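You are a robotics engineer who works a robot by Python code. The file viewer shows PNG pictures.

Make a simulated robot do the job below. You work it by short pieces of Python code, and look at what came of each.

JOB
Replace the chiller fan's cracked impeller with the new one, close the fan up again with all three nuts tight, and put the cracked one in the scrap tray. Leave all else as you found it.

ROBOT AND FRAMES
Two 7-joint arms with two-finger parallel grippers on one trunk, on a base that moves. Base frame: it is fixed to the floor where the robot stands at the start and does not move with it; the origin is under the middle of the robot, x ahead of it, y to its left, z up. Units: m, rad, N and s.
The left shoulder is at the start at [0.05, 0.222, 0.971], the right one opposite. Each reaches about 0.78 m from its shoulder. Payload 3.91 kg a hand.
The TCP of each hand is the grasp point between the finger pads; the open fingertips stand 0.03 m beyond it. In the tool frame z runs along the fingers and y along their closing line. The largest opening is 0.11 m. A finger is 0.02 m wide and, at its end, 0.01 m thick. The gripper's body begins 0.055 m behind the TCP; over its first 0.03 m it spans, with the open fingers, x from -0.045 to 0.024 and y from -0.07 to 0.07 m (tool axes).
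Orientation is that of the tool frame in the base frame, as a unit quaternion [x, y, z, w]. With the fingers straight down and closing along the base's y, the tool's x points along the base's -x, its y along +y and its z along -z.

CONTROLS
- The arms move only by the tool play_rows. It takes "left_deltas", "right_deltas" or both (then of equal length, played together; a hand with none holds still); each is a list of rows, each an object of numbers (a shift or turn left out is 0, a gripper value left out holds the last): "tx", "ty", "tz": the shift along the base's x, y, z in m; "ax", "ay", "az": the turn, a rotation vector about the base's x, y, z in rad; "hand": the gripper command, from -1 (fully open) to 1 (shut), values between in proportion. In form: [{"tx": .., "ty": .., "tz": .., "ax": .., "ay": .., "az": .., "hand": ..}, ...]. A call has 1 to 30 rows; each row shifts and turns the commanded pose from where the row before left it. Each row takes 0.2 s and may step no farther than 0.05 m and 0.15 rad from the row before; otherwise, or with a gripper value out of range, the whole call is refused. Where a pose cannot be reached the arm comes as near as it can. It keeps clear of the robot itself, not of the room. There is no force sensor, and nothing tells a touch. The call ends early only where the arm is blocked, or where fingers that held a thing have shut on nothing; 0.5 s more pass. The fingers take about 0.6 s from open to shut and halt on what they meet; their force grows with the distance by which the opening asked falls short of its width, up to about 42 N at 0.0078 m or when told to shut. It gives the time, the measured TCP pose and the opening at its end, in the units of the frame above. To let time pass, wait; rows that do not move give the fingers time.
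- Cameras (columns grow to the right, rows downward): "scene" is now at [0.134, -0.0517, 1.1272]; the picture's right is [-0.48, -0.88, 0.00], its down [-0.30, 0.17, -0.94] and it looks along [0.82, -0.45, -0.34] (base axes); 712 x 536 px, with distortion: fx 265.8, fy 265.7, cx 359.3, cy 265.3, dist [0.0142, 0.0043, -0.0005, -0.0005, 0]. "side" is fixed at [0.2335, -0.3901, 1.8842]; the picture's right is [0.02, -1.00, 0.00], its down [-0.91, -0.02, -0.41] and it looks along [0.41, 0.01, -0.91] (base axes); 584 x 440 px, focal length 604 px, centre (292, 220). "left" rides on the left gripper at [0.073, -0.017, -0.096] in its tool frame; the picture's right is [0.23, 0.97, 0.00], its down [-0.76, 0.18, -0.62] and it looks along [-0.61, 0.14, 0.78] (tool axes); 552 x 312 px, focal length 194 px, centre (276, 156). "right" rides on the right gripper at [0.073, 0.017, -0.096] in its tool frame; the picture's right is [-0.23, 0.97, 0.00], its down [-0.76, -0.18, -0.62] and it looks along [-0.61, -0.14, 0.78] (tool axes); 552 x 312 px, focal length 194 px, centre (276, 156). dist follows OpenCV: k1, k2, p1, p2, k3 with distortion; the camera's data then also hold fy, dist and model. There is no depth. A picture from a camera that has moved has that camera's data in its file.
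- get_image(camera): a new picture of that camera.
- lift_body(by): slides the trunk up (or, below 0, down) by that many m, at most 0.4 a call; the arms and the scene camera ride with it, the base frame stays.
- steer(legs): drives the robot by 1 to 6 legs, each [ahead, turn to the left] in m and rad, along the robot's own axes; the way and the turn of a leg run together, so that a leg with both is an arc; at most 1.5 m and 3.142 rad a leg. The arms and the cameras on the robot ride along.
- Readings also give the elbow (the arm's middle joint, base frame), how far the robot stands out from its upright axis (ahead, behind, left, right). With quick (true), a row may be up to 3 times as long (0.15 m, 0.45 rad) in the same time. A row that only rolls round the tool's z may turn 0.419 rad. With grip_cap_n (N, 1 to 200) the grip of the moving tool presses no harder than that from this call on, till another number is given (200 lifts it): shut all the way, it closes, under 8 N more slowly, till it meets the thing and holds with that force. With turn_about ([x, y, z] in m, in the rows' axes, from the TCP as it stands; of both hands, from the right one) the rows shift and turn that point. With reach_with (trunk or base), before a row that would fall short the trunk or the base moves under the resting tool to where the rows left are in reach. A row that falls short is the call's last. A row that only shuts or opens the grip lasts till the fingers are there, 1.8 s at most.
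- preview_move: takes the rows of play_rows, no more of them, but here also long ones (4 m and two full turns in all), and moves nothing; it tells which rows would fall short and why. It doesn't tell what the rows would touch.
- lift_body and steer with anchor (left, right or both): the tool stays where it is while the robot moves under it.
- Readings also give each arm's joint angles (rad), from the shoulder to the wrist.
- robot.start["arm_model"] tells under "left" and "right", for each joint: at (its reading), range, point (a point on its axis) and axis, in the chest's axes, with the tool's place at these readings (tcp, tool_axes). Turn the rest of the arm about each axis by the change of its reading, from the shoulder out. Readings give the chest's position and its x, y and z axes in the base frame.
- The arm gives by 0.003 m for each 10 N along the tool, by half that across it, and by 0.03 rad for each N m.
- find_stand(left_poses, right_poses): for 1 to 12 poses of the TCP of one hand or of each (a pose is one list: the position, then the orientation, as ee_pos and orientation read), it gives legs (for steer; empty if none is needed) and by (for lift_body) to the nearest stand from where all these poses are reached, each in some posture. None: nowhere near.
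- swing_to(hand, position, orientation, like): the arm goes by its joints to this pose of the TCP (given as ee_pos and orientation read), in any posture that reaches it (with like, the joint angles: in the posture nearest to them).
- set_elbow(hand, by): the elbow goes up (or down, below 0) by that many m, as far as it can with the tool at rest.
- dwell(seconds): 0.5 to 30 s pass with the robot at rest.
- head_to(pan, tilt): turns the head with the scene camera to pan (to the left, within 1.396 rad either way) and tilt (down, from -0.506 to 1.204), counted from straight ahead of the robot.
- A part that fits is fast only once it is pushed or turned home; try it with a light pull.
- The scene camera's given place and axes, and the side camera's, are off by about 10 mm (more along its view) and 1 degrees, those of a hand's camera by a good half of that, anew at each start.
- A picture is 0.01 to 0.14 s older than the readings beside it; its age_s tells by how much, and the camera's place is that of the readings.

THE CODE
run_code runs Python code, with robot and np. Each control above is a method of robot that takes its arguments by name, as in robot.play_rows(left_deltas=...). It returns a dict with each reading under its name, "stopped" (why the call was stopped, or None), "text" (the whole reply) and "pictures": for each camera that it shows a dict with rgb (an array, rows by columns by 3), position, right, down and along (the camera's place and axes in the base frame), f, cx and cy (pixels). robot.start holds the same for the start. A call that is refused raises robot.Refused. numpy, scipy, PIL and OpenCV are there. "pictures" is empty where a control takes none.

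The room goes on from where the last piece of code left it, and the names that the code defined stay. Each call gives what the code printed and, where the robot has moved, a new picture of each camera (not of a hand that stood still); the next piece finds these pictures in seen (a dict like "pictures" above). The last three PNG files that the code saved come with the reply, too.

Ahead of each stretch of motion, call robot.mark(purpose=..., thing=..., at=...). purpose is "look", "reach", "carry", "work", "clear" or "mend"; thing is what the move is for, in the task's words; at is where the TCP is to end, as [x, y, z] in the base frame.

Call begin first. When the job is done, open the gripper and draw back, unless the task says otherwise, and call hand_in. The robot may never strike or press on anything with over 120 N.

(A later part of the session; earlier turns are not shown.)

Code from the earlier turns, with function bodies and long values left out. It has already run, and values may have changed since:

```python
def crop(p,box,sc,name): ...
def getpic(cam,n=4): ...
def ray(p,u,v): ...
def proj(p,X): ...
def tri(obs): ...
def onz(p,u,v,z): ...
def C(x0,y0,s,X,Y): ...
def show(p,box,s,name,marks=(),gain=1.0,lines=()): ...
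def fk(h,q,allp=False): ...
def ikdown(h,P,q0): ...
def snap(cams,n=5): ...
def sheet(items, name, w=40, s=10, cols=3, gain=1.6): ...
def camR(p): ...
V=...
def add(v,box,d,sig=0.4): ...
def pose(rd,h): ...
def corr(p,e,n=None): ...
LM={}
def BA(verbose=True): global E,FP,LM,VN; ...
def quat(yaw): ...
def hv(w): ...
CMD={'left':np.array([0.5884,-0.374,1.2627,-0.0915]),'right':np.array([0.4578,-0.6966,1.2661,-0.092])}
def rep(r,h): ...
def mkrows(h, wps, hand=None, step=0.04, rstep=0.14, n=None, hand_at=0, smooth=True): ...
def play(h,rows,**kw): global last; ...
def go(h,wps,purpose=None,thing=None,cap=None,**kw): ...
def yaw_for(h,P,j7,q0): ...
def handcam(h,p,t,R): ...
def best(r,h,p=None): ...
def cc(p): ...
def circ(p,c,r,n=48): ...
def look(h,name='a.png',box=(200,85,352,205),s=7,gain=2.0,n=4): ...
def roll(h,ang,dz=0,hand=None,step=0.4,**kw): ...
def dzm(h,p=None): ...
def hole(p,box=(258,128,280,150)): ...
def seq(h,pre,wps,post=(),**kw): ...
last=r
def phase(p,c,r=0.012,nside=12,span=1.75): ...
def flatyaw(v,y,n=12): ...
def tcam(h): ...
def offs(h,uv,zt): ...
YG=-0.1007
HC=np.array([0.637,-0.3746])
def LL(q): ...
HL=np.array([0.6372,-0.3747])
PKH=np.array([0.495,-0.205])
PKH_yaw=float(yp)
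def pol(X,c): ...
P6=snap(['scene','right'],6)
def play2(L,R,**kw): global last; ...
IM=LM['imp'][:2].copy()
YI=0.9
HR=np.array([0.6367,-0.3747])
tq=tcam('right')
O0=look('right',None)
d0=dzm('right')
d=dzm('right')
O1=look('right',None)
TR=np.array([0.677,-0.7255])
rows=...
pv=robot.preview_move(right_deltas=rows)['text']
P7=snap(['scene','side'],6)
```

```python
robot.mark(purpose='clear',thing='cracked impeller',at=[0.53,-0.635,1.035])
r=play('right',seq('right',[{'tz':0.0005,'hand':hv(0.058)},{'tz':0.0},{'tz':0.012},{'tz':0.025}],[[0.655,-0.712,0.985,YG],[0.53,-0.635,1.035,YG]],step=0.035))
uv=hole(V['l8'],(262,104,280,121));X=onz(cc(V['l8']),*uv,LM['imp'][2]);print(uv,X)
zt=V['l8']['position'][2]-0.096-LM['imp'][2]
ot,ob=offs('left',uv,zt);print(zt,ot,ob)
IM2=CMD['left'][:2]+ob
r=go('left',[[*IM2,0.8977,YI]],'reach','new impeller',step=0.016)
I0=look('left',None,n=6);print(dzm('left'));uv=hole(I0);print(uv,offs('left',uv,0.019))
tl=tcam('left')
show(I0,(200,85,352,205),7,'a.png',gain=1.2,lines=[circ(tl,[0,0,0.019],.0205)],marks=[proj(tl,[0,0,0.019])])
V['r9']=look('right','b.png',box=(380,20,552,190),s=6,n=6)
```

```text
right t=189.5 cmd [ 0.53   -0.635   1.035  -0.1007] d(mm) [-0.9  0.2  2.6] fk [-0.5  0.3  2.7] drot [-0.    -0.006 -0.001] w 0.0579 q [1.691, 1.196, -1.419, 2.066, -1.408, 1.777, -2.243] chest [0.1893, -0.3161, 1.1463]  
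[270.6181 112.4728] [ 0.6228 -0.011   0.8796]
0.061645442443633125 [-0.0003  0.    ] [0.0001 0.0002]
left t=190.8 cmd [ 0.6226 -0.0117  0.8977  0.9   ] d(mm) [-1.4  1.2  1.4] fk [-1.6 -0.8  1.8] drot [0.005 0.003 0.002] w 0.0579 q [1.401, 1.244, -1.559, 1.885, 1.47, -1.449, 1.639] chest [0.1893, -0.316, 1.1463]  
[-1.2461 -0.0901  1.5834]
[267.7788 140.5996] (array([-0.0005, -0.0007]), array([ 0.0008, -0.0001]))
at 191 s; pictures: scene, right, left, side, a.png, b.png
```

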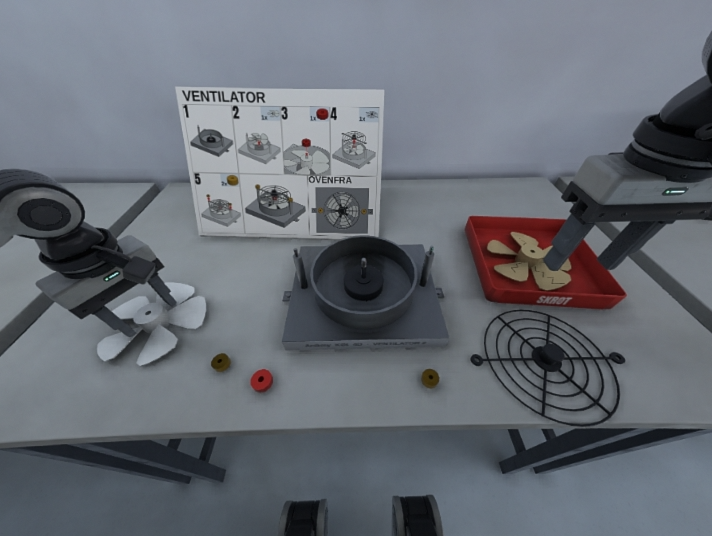

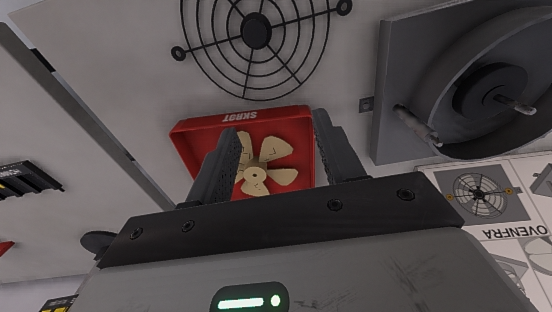

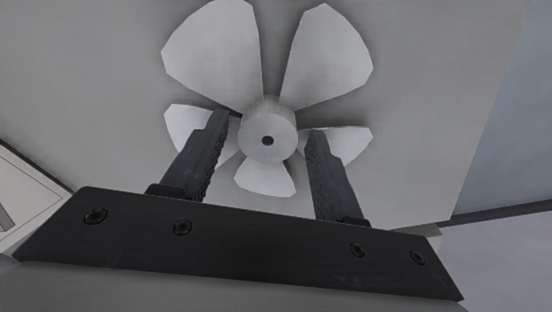

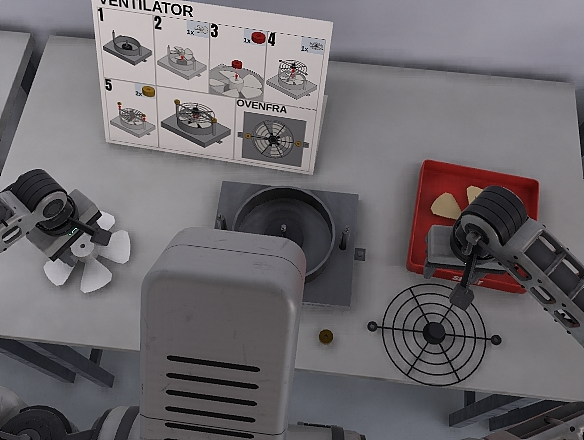

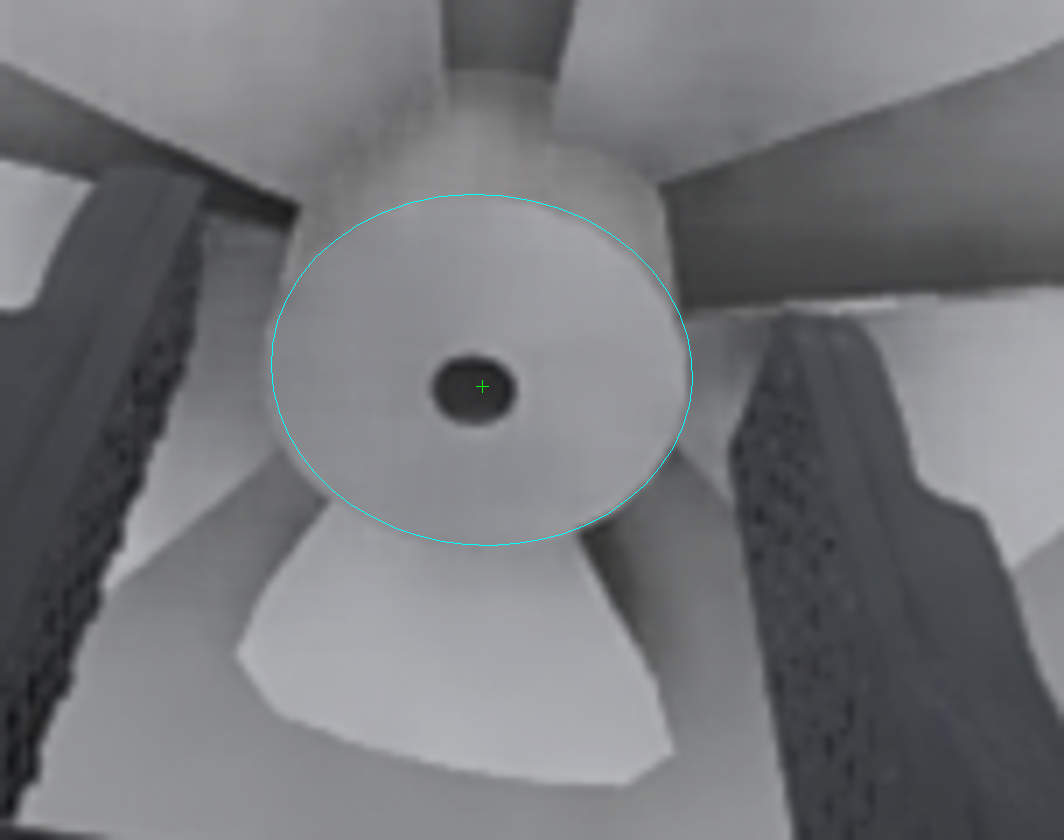

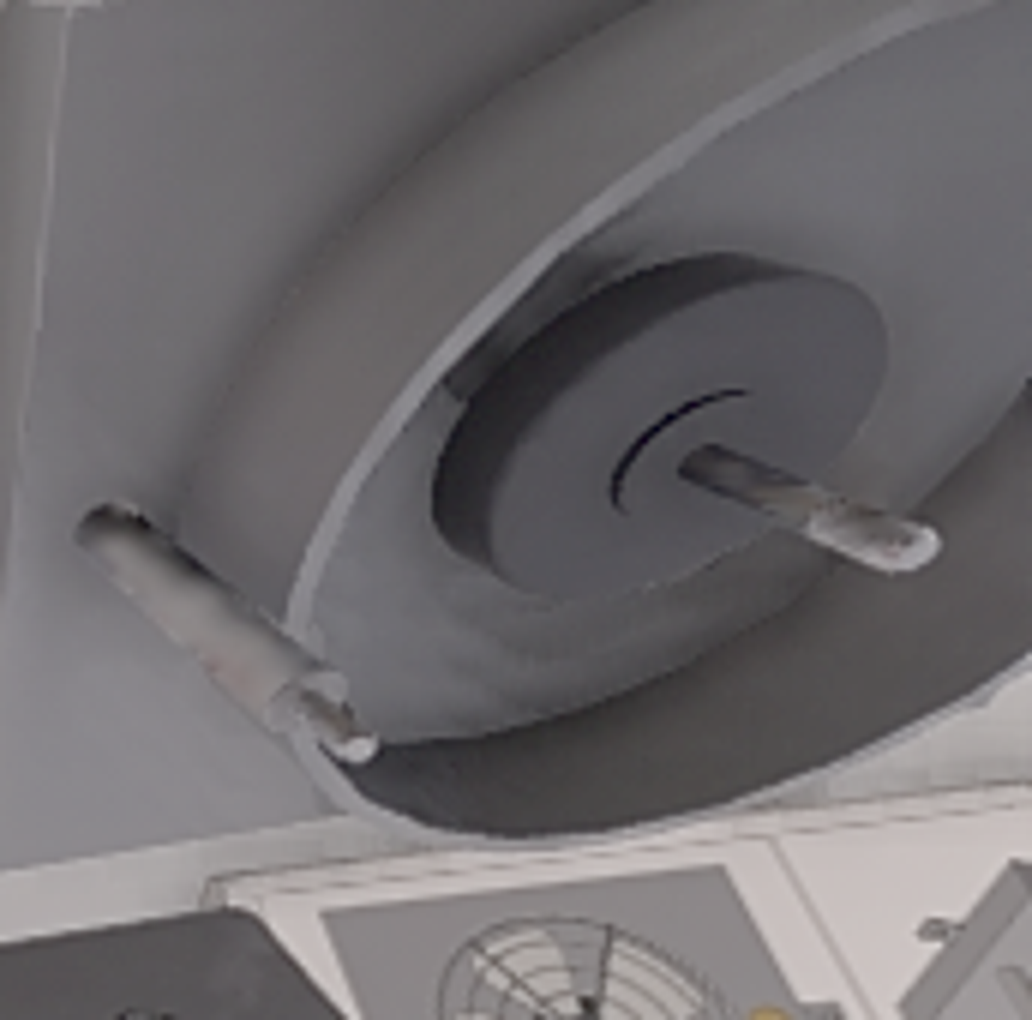

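```python
r=play('left',[{'tx':0.0007,'tz':-0.0003,'hand':hv(0.048)},{'hand':1.0}],grip_cap_n=35)
I1=look('left',None,n=6);print(dzm('left'));uv=hole(I1);print(uv,offs('left',uv,0.019))
robot.mark(purpose='carry',thing='new impeller',at=[*map(float,HL),0.951])
rows=seq('left',[{'tz':0.006},{'tz':0.016}],[[0.624,-0.03,0.985,YI],[0.628,-0.12,1.04,YI],[0.633,-0.26,1.056,YI],[*HL,1.052,YI]],step=0.035)
r=play('left',rows)
I2=look('left',None,n=8);print(dzm('left'));uv=hole(I2);print(uv,offs('left',uv,0.019))
zt=best(last,'left')[0][2]-0.9457
show(I2,(245,65,305,125),14,'a.png',gain=2.0,marks=[proj(tl,[0,0,zt]),proj(tl,[0,0,zt+0.041])])
sheet([(I1,150,0),(I2,150,0)],'b.png',w=230,s=3,gain=1.3)
```

```text
left t=191.7 cmd [ 0.6233 -0.0117  0.8974  0.9   ] d(mm) [-1.2 -0.8  1. ] fk [-1.8  0.2  0.4] drot [0.005 0.003 0.002] w 0.039 q [1.398, 1.243, -1.56, 1.88, 1.468, -1.447, 1.637] chest [0.1894, -0.316, 1.1462]  
[-0.934  -0.4397  0.9124]
[268.406  141.0468] (array([-0.0007, -0.0002]), array([0.0006, 0.0005]))
left t=195.4 cmd [ 0.6372 -0.3747  1.052   0.9   ] d(mm) [ 0.6 -0.8  0.4] fk [-0.1  0.6  0.4] drot [0.004 0.002 0.002] w 0.0388 q [1.73, 0.147, -1.468, 1.377, 1.702, -1.728, 2.243] chest [0.1904, -0.3167, 1.1467]  
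[-0.1276  0.0395  0.3661]
[268.4932 141.0628] (array([-0.0007, -0.0001]), array([0.0005, 0.0005]))
at 195 s; pictures: scene, left, side, a.png, b.png
```

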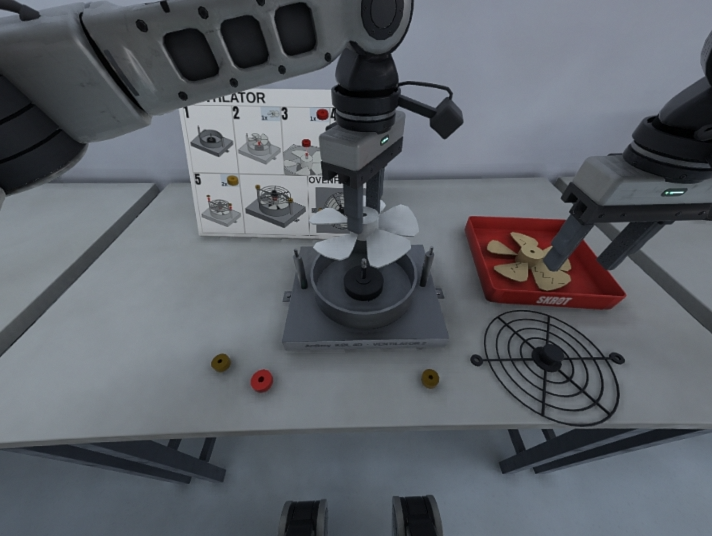

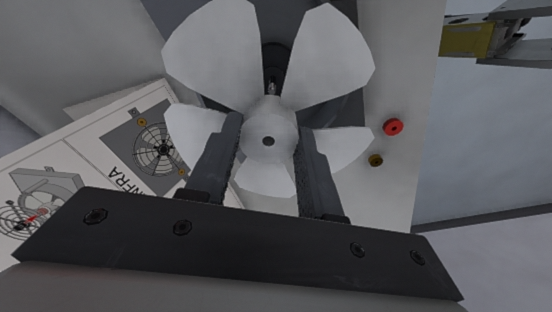

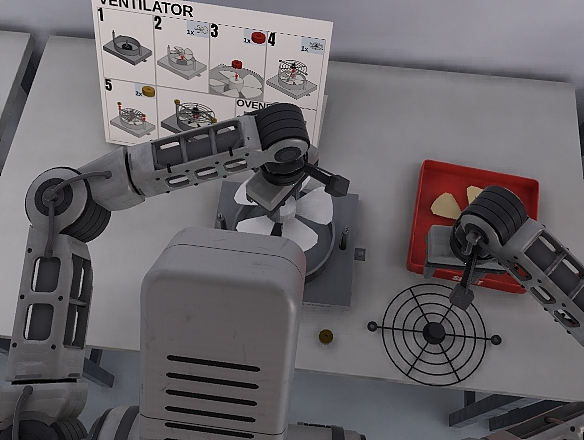

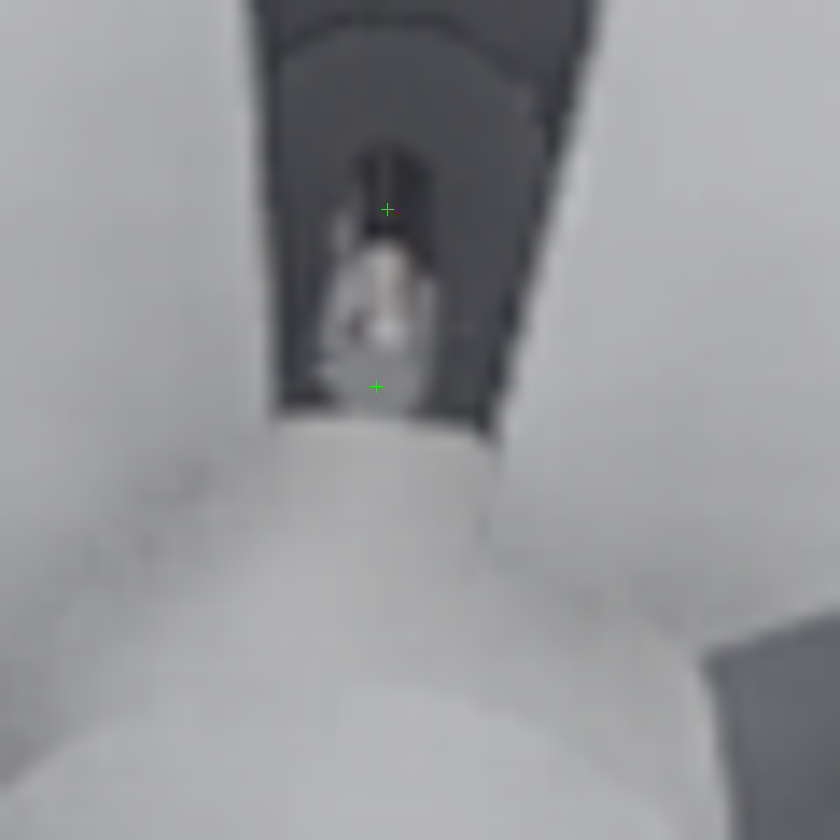

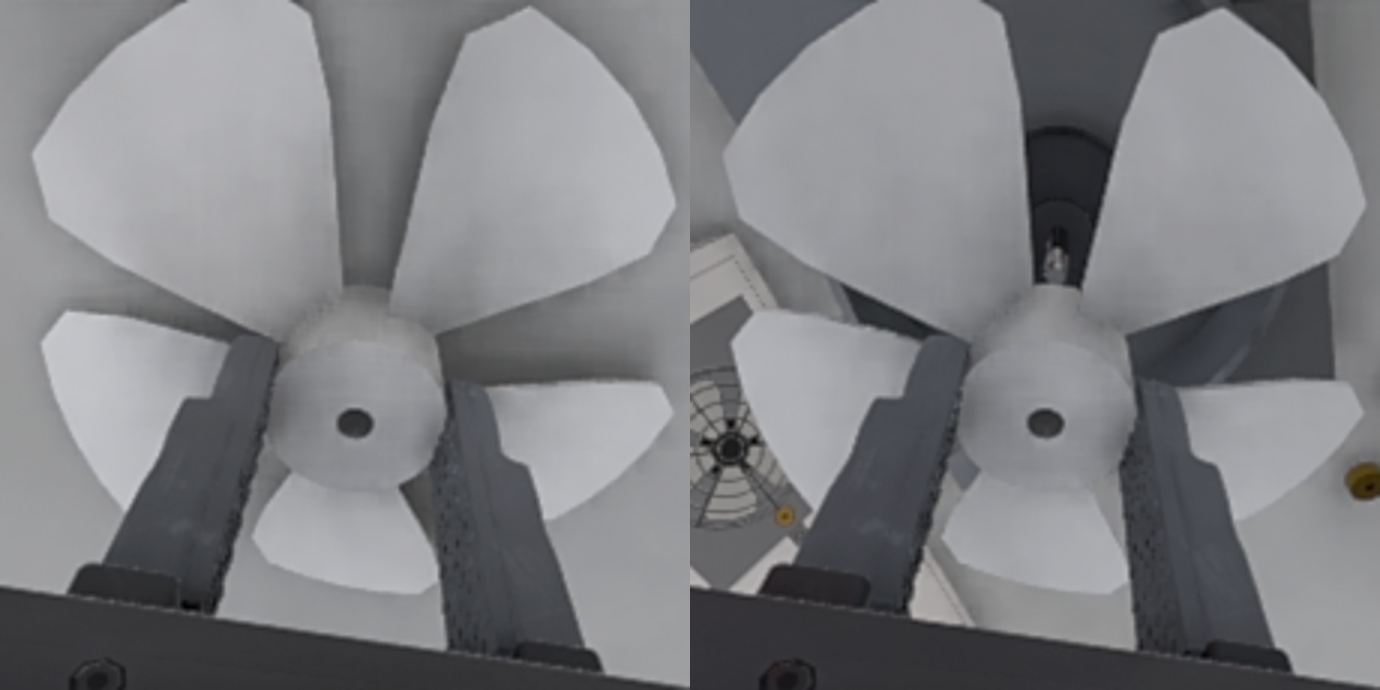

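```python
rows=seq('left',[],[[0.6373,-0.375,0.9965,YI]],[{'tz':-0.0025},{'tz':-0.002},{'tz':-0.002},{'tz':-0.002},{'tz':-0.002}],step=0.018)
r=play('left',rows);d=dzm('left');print(d)
if d[2]<2.0:
    r=play('left',[{'tz':-0.003},{'tz':-0.004},{'tz':-0.004},{'tz':-0.004}]);d=dzm('left');print(d)
I3=look('left',None,n=6);print(hole(I3))
sheet([(I2,150,0),(I3,150,0)],'b.png',w=230,s=3,gain=1.3)
pr=look('right','a.png',box=(380,20,552,190),s=6,n=4,gain=1.3)
```

```text
left t=197.6 cmd [ 0.6373 -0.375   0.986   0.9   ] d(mm) [-0.5  0.2  1.6] fk [-1.   0.1  0.3] drot [0.005 0.003 0.002] w 0.0388 q [1.613, 0.161, -1.529, 1.426, 1.606, -1.63, 2.26] chest [0.1904, -0.3167, 1.1467]  
[-0.7947 -0.0656  0.977 ]
left t=198.7 cmd [ 0.6373 -0.375   0.971   0.9   ] d(mm) [-0.7  0.   7.2] fk [-0.3 -0.4  6.5] drot [-0.001 -0.003  0.   ] w 0.0387 q [1.595, 0.164, -1.534, 1.431, 1.587, -1.613, 2.262] chest [0.1887, -0.3159, 1.1466]  
[-0.6281 -0.22    6.8566]
[268.3338 141.1219]
at 199 s; pictures: scene, left, side, b.png, a.png
```

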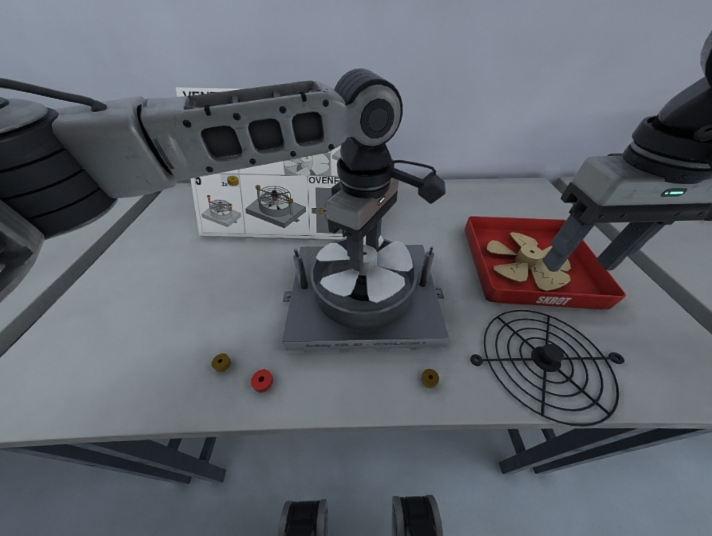

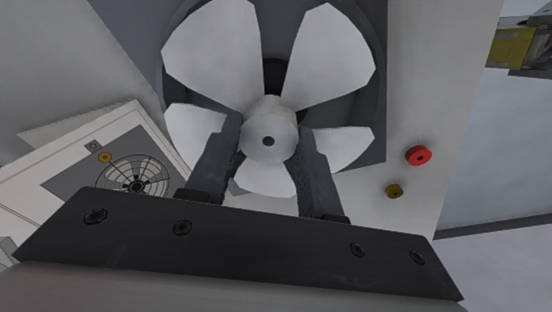

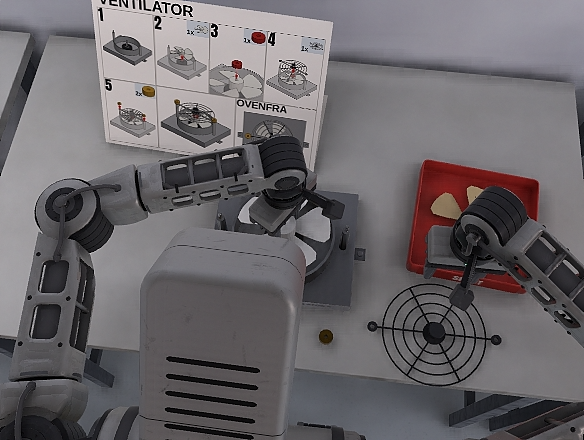

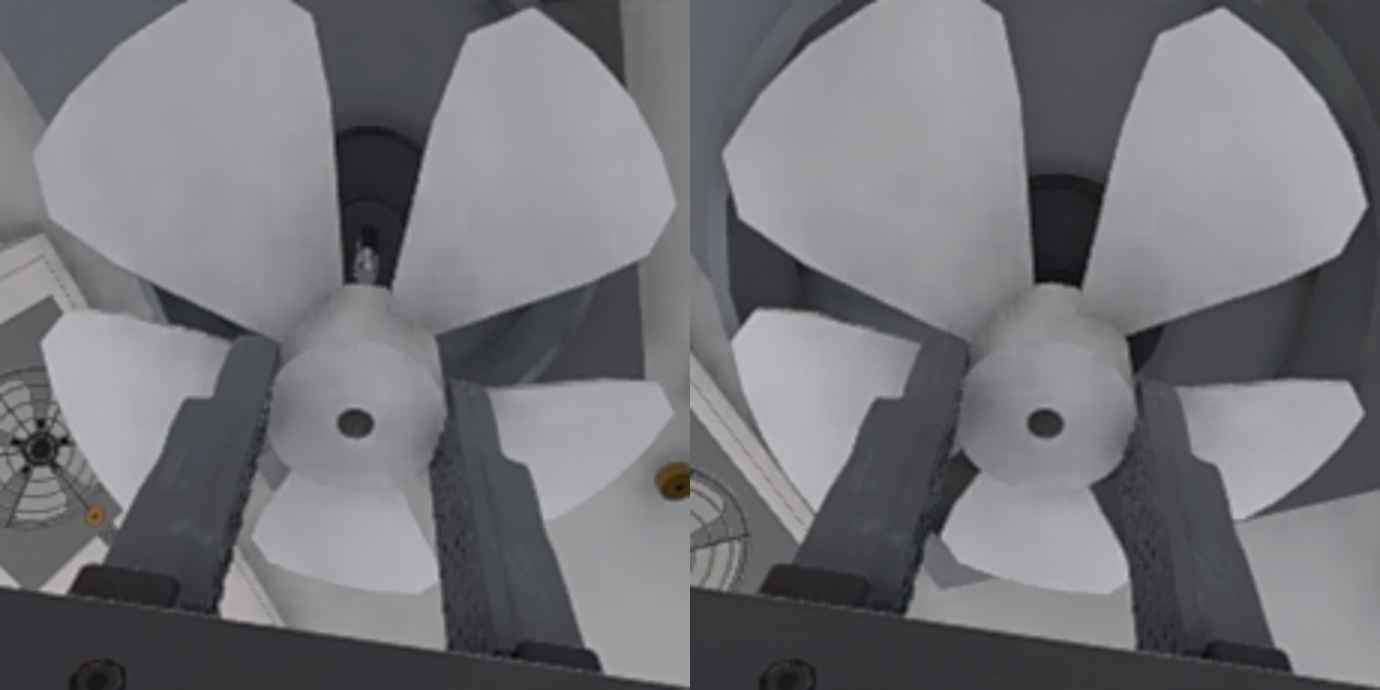

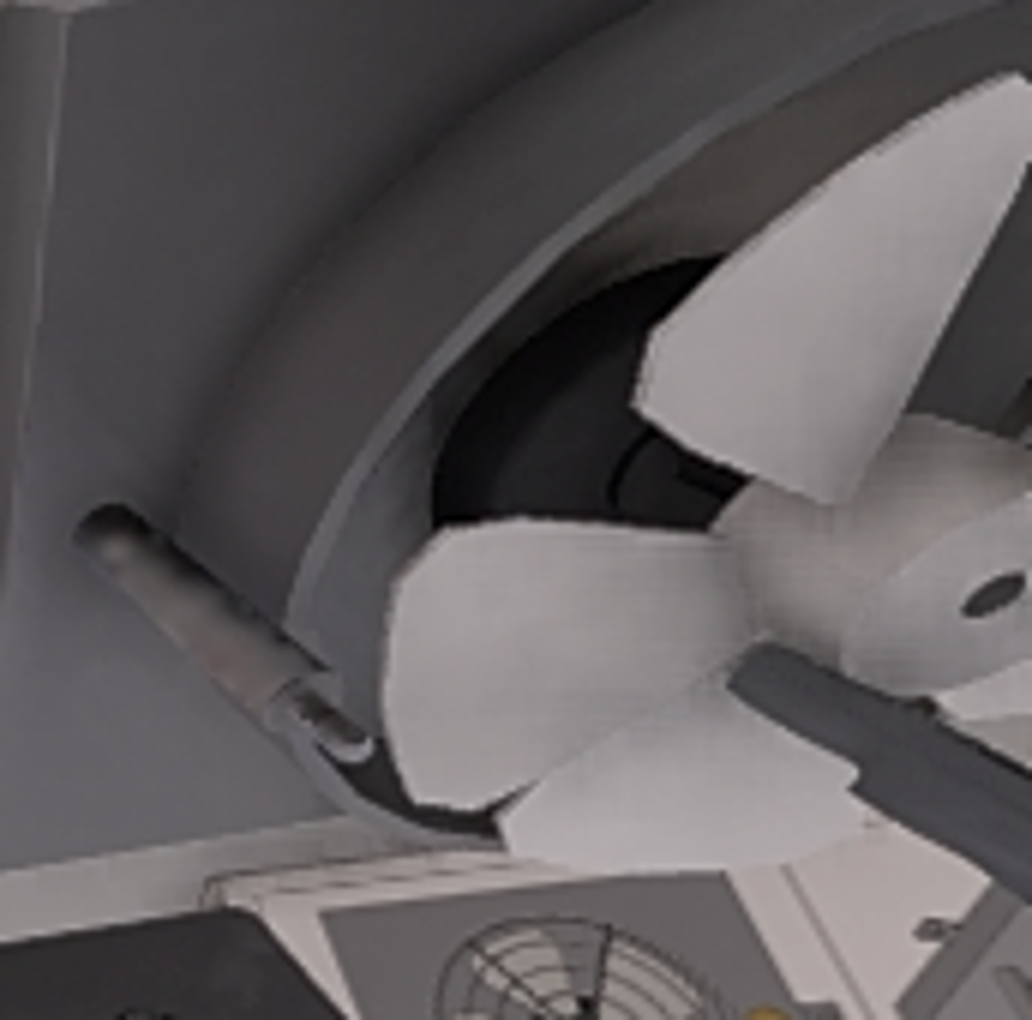

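```python
s6=cc(P6['scene']);r9=cc(V['r9'])
# rim points: inner top edge in scene P6
ptsS=[(80,430),(1095,430),(600,72),(600,822)]
for z in [0.915,0.92,0.925,0.93]:
    print(z,[pol(onz(s6,*C(305,230,10,*p),z),np.r_[HC,z])[0] for p in ptsS],[pol(onz(r9,*C(380,20,6,*p),z),np.r_[HC,z])[0] for p in [(570,250),(700,150),(540,830)]])
show(V['r9'],(475,75,545,125),18,'a.png',gain=2.0,marks=[proj(r9,np.r_[HC,z]) for z in (0.9457,0.931,0.9045)])
Pn=snap(['scene'],6)
show(Pn['scene'],(300,225,430,330),9,'b.png',gain=1.3)
show(O1,(255,65,295,105),20,'c.png',gain=2.5)
```

```text
0.915 [np.float64(0.0873), np.float64(0.0876), np.float64(0.0923), np.float64(0.0829)] [np.float64(0.0801), np.float64(0.081), np.float64(0.0895)]
0.92 [np.float64(0.0864), np.float64(0.0865), np.float64(0.0864), np.float64(0.0862)] [np.float64(0.0847), np.float64(0.085), np.float64(0.0849)]
0.925 [np.float64(0.0857), np.float64(0.0856), np.float64(0.0805), np.float64(0.0896)] [np.float64(0.0893), np.float64(0.0891), np.float64(0.0808)]
0.93 [np.float64(0.0853), np.float64(0.085), np.float64(0.0745), np.float64(0.0929)] [np.float64(0.0939), np.float64(0.0933), np.float64(0.0773)]
at 199 s; pictures: a.png, b.png, c.png
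```

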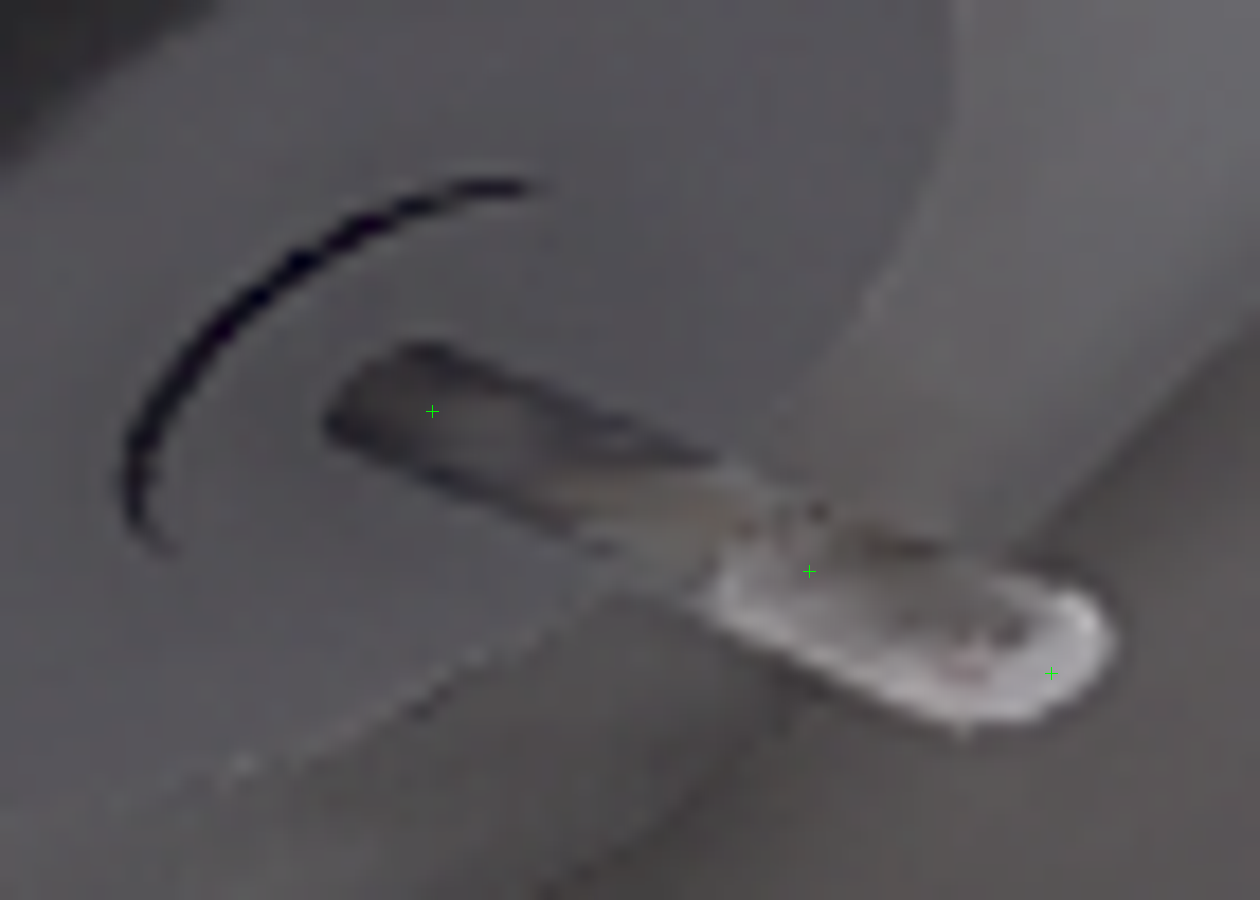

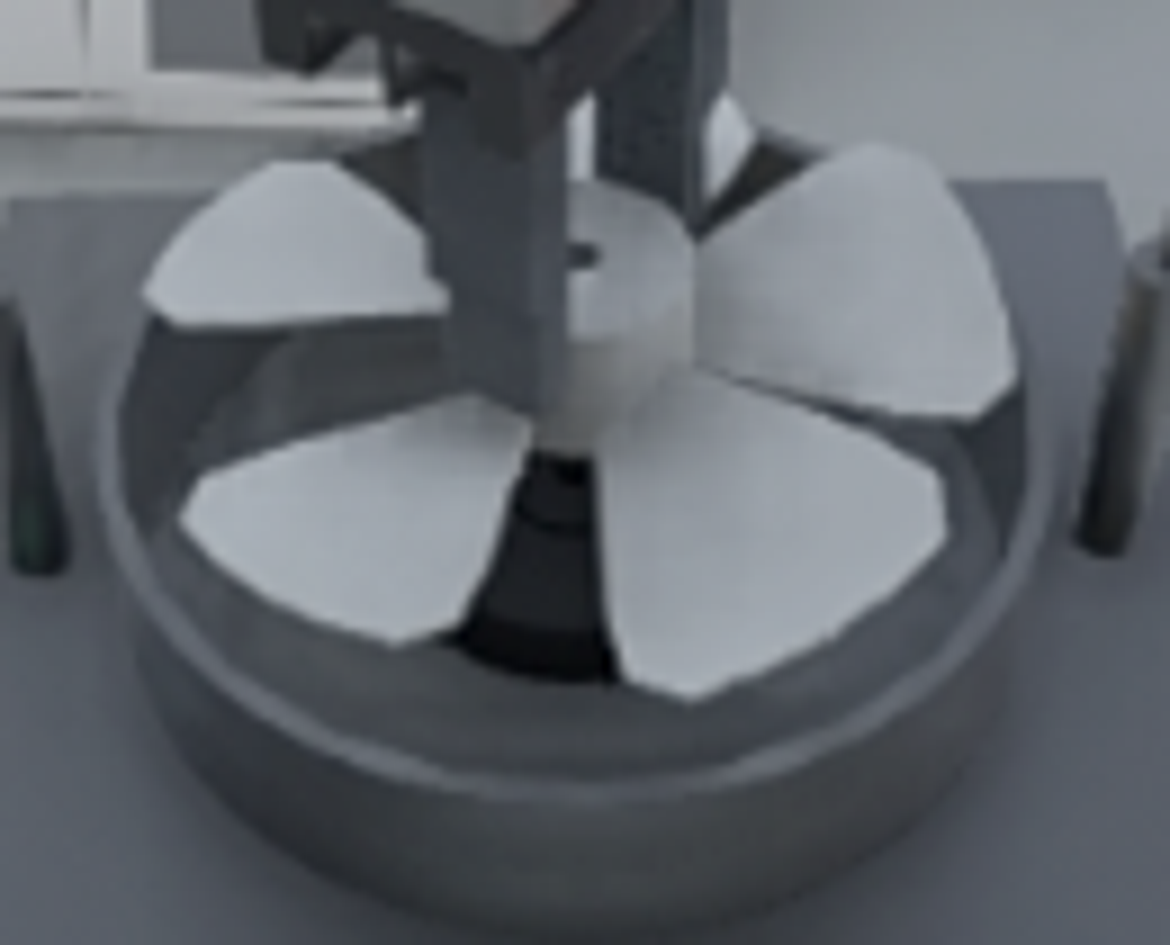

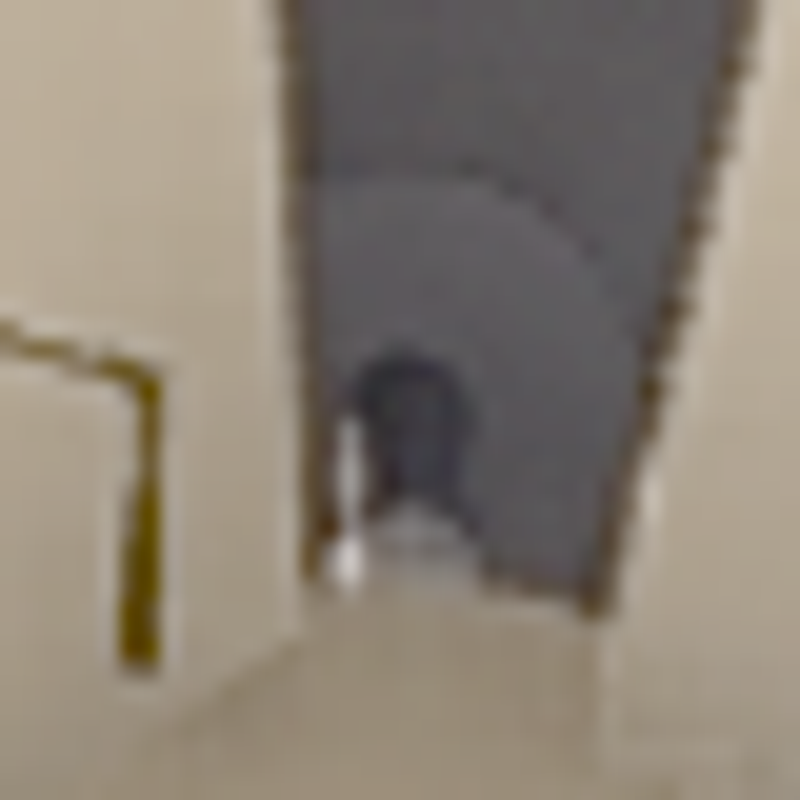

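```python
robot.mark(purpose='work',thing='new impeller',at=[0.6373,-0.375,0.974])
def wiggle(rad,n=8,az=0,tz=0):
    a=np.linspace(0,2*np.pi,n,endpoint=False);P=np.r_[[[0,0]],rad*np.c_[np.cos(a),np.sin(a)],[[0,0]]]
    return [dict(tx=float(d[0]),ty=float(d[1]),az=az/(n+1),tz=tz/(n+1)) for d in np.diff(P,axis=0)]
r=play('left',[{'tz':0.003}]+wiggle(0.0006,6,az=-0.17));d=dzm('left');print(d)
I4=look('left',None,n=6);print(hole(I4))
sheet([(I2,150,0),(I4,150,0)],'b.png',w=230,s=3,gain=1.3)
```

```text
left t=200.6 cmd [ 0.6373 -0.375   0.974   0.73  ] d(mm) [-0.3 -0.3  0.8] fk [-1.8 -0.5  1.4] drot [ 0.001 -0.004 -0.002] w 0.0387 q [1.587, 0.164, -1.534, 1.438, 1.578, -1.613, 2.094] chest [0.1904, -0.3154, 1.1477]  
[-0.9949 -0.2715  1.4162]
[268.3728 141.2332]
at 201 s; pictures: scene, left, side, b.png
```

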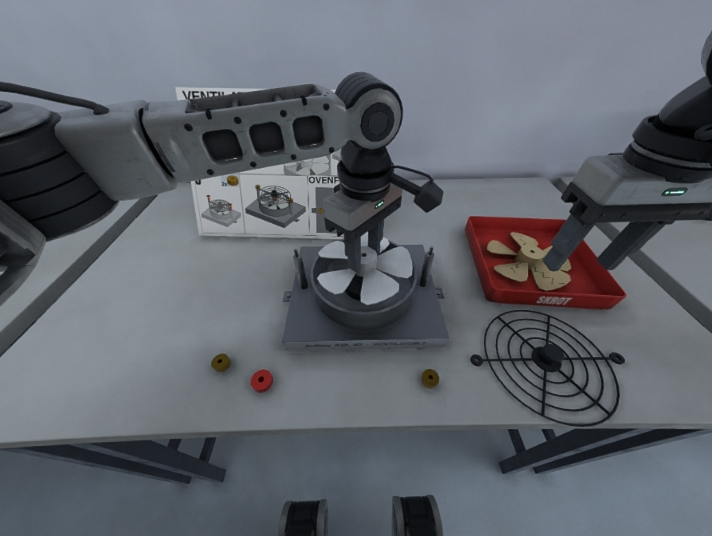

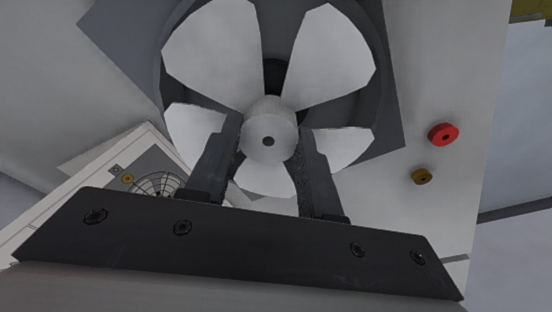

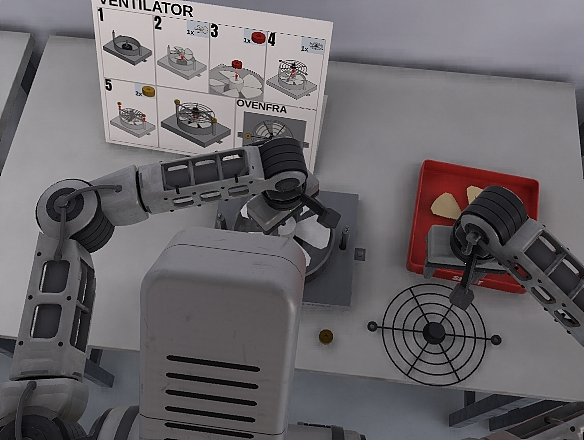

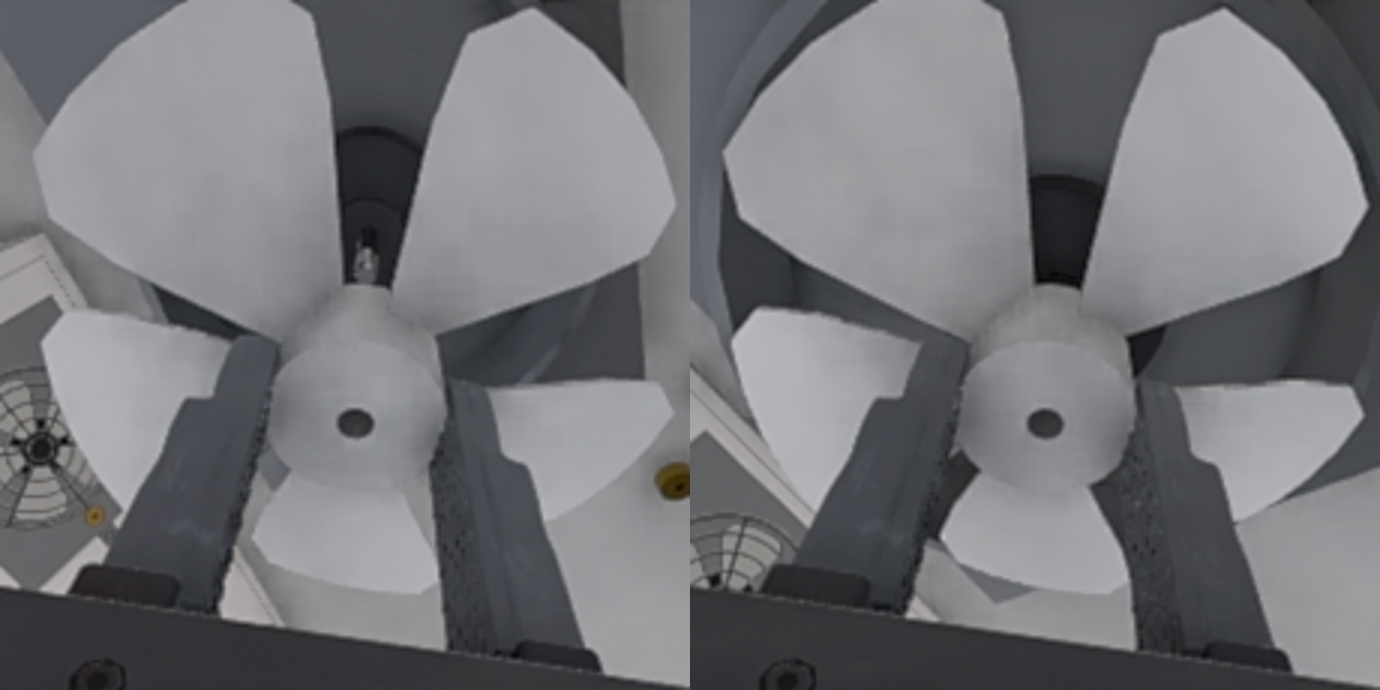

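```python
robot.mark(purpose='work',thing='new impeller',at=[0.6373,-0.375,0.95])
r=play('left',[{'tz':-0.002,'az':-0.02},{'tz':-0.003,'az':-0.02},{'tz':-0.003,'az':-0.02},{'tz':-0.003,'az':-0.02}]);d=dzm('left');print(d)
if d[2]<3.5:
    r=play('left',[{'tz':-0.003,'az':-0.02}]*4+[{'tz':-0.002},{'tz':-0.002}]);d=dzm('left');print(d)
I5=look('left',n=6,gain=1.3)
pr=look('right','b.png',box=(440,50,552,170),s=9,n=4,gain=1.3)
```

```text
left t=201.8 cmd [ 0.6373 -0.375   0.963   0.65  ] d(mm) [-0.9 -0.2  1.7] fk [-1.7 -0.6  2. ] drot [ 0.003 -0.003  0.004] w 0.0387 q [1.578, 0.164, -1.557, 1.438, 1.573, -1.588, 2.019] chest [0.1903, -0.3154, 1.1479]  
[-1.258  -0.4613  1.4928]
left t=203.2 cmd [ 0.6373 -0.375   0.947   0.57  ] d(mm) [-0.4 -0.3  2.6] fk [-1.  -0.3  4. ] drot [ 0.002 -0.001 -0.004] w 0.0387 q [1.552, 0.164, -1.569, 1.435, 1.55, -1.569, 1.93] chest [0.1899, -0.3153, 1.148]  
[-1.2416 -0.331   3.0186]
at 203 s; pictures: scene, left, side, a.png, b.png
```

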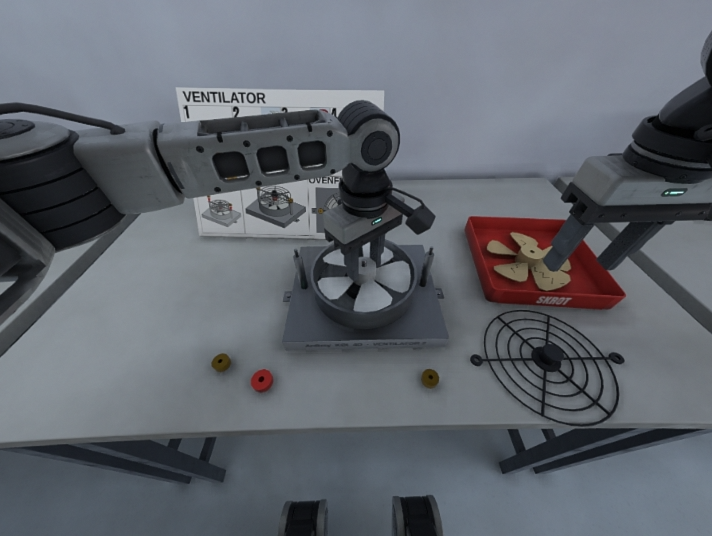

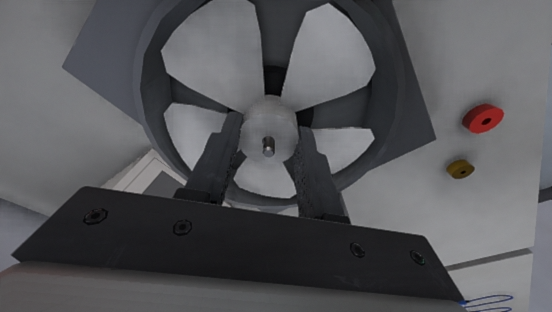

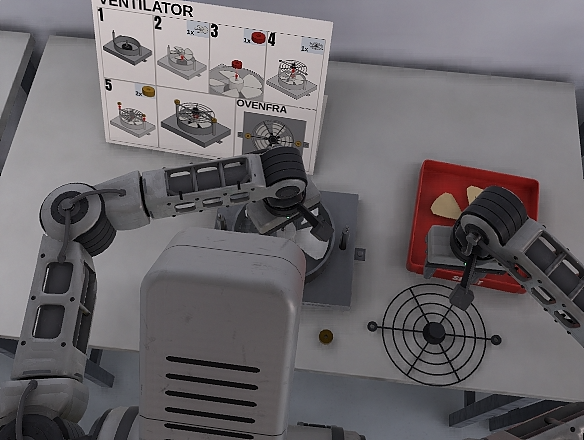

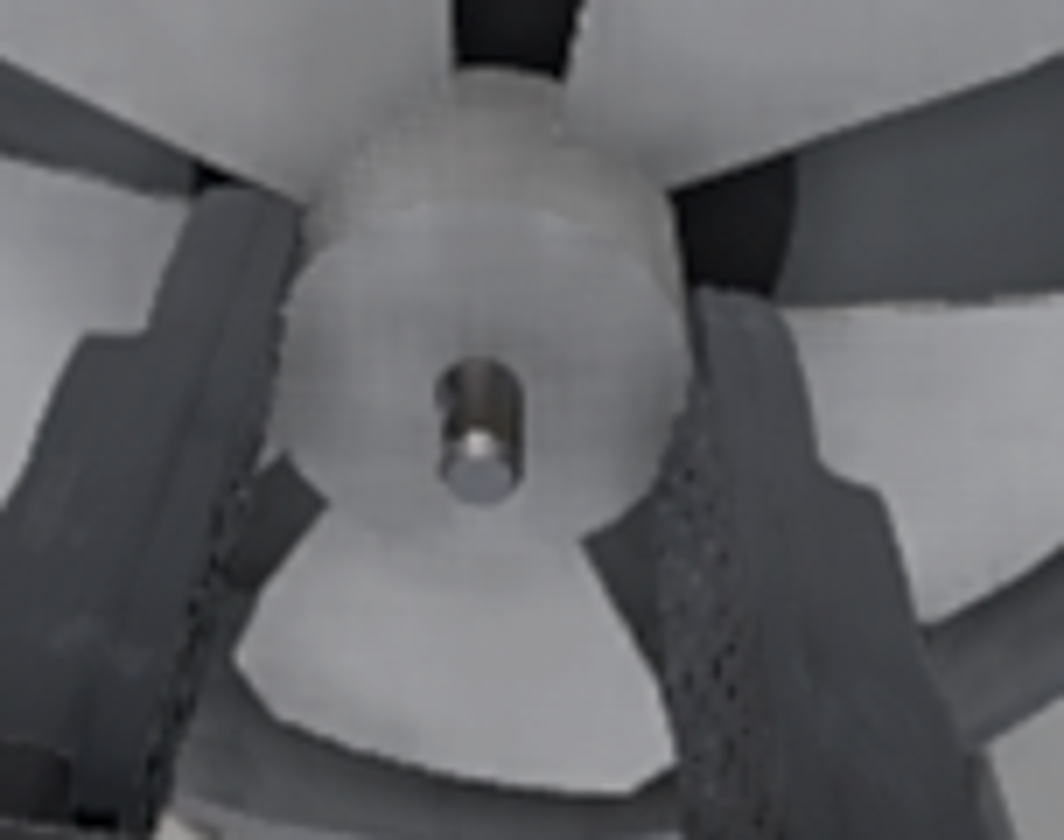

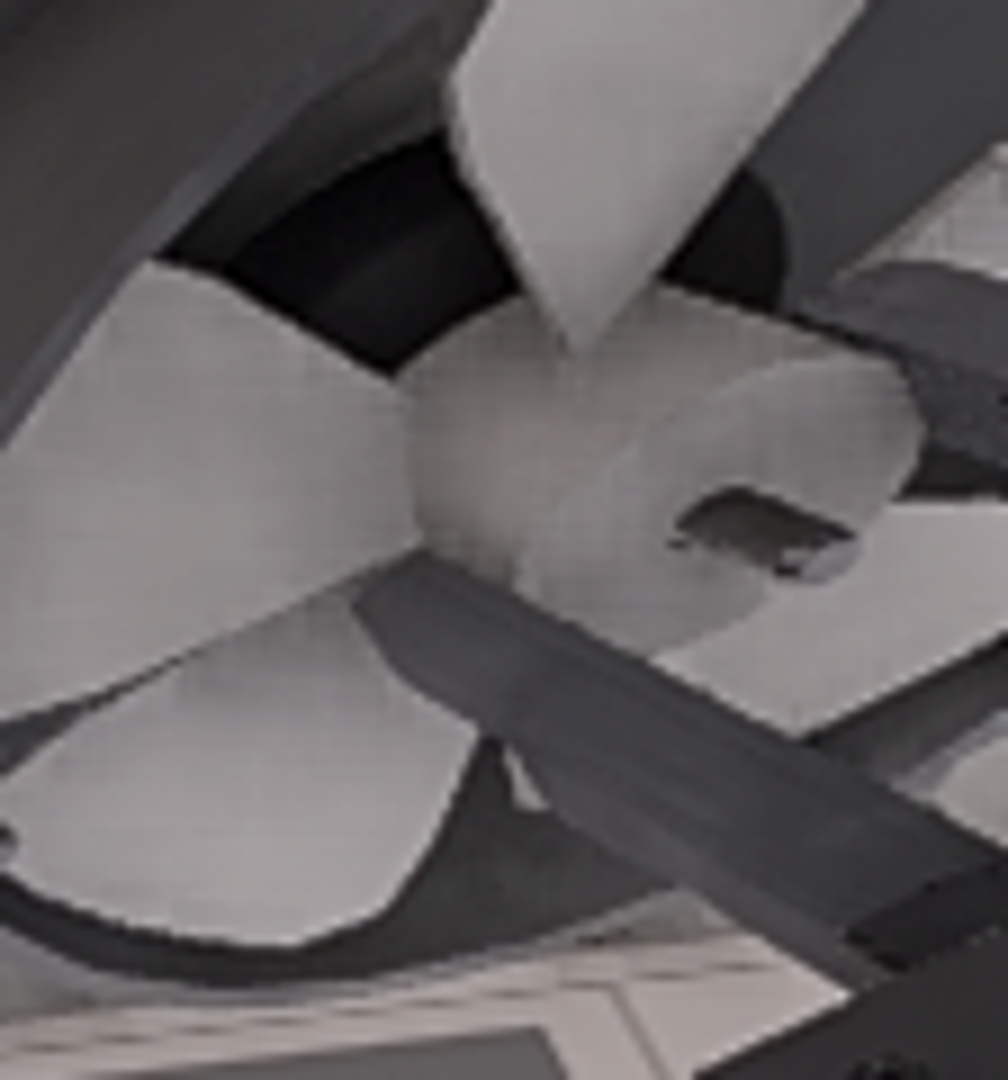

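```python
r=play('left',[{'tz':-0.002},{'tz':-0.002}]);d=dzm('left');print(d,CMD['left'][2]+d[2]/1e3)
def colc(p,box,fn):
    a=p['rgb'][box[1]:box[3],box[0]:box[2]].astype(float);m=fn(a);yy,xx=np.mgrid[box[1]:box[3],box[0]:box[2]]+.5
    return np.array([(m*xx).sum(),(m*yy).sum()])/m.sum()
robot.mark(purpose='reach',thing='hub nut',at=[*map(float,PKH),0.884])
rows=seq('left',[{'tz':0.005},{'hand':hv(0.052)},{'tz':0.002},{'tz':0.012},{'tz':0.02}],[[0.622,-0.367,1.003,0.65],[0.56,-0.305,1.005,0.95],[PKH[0]+0.008,PKH[1]-0.015,0.96,PKH_yaw],[*PKH,0.925,PKH_yaw],[*PKH,0.895,PKH_yaw]],[{'tz':-0.007},{'tz':-0.0042}],step=0.035)
r=play('left',rows)
p=look('left',n=6);print(dzm('left'));uv=hole(p);zt=best(last,'left')[0][2]-0.8645;print(uv,zt,offs('left',uv,zt))
X=onz(cc(p),*uv,0.8645);ph=phase(p,X,0.0144);print(X,ph,flatyaw(ph['vertex'],CMD['left'][3]))
```

```text
left t=203.9 cmd [ 0.6373 -0.375   0.943   0.57  ] d(mm) [-0.4 -0.3  6.6] fk [ 0.1 -0.5  5.8] drot [ 0.001 -0.002 -0.004] w 0.0387 q [1.55, 0.162, -1.569, 1.429, 1.548, -1.569, 1.929] chest [0.1895, -0.3159, 1.1466]  
[-0.8424 -0.4032  6.2654] 0.9492653851963248
left t=207.9 cmd [ 0.495  -0.205   0.8838  1.1707] d(mm) [ 0.8 -0.2  0.9] fk [-1.1 -0.2 -0.3] drot [ 0.004  0.001 -0.004] w 0.0516 q [1.4, 0.808, -1.695, 2.33, 1.314, -1.477, 2.8] chest [0.1891, -0.3166, 1.1461]  
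[-0.2532 -0.1709  0.0651]
[269.786 137.18 ] 0.01961313481997884 (array([0.0022, 0.0001]), array([-0.001, -0.002]))
[ 0.4937 -0.2072  0.8645] {'r': np.float64(0.01422), 'dxy': array([0.1276, 0.2325]), 'amp': np.float64(0.178), 'vertex': np.float64(-0.1273826787814423)} 1.1816142602143047
at 208 s; pictures: scene, left, side, a.png
```

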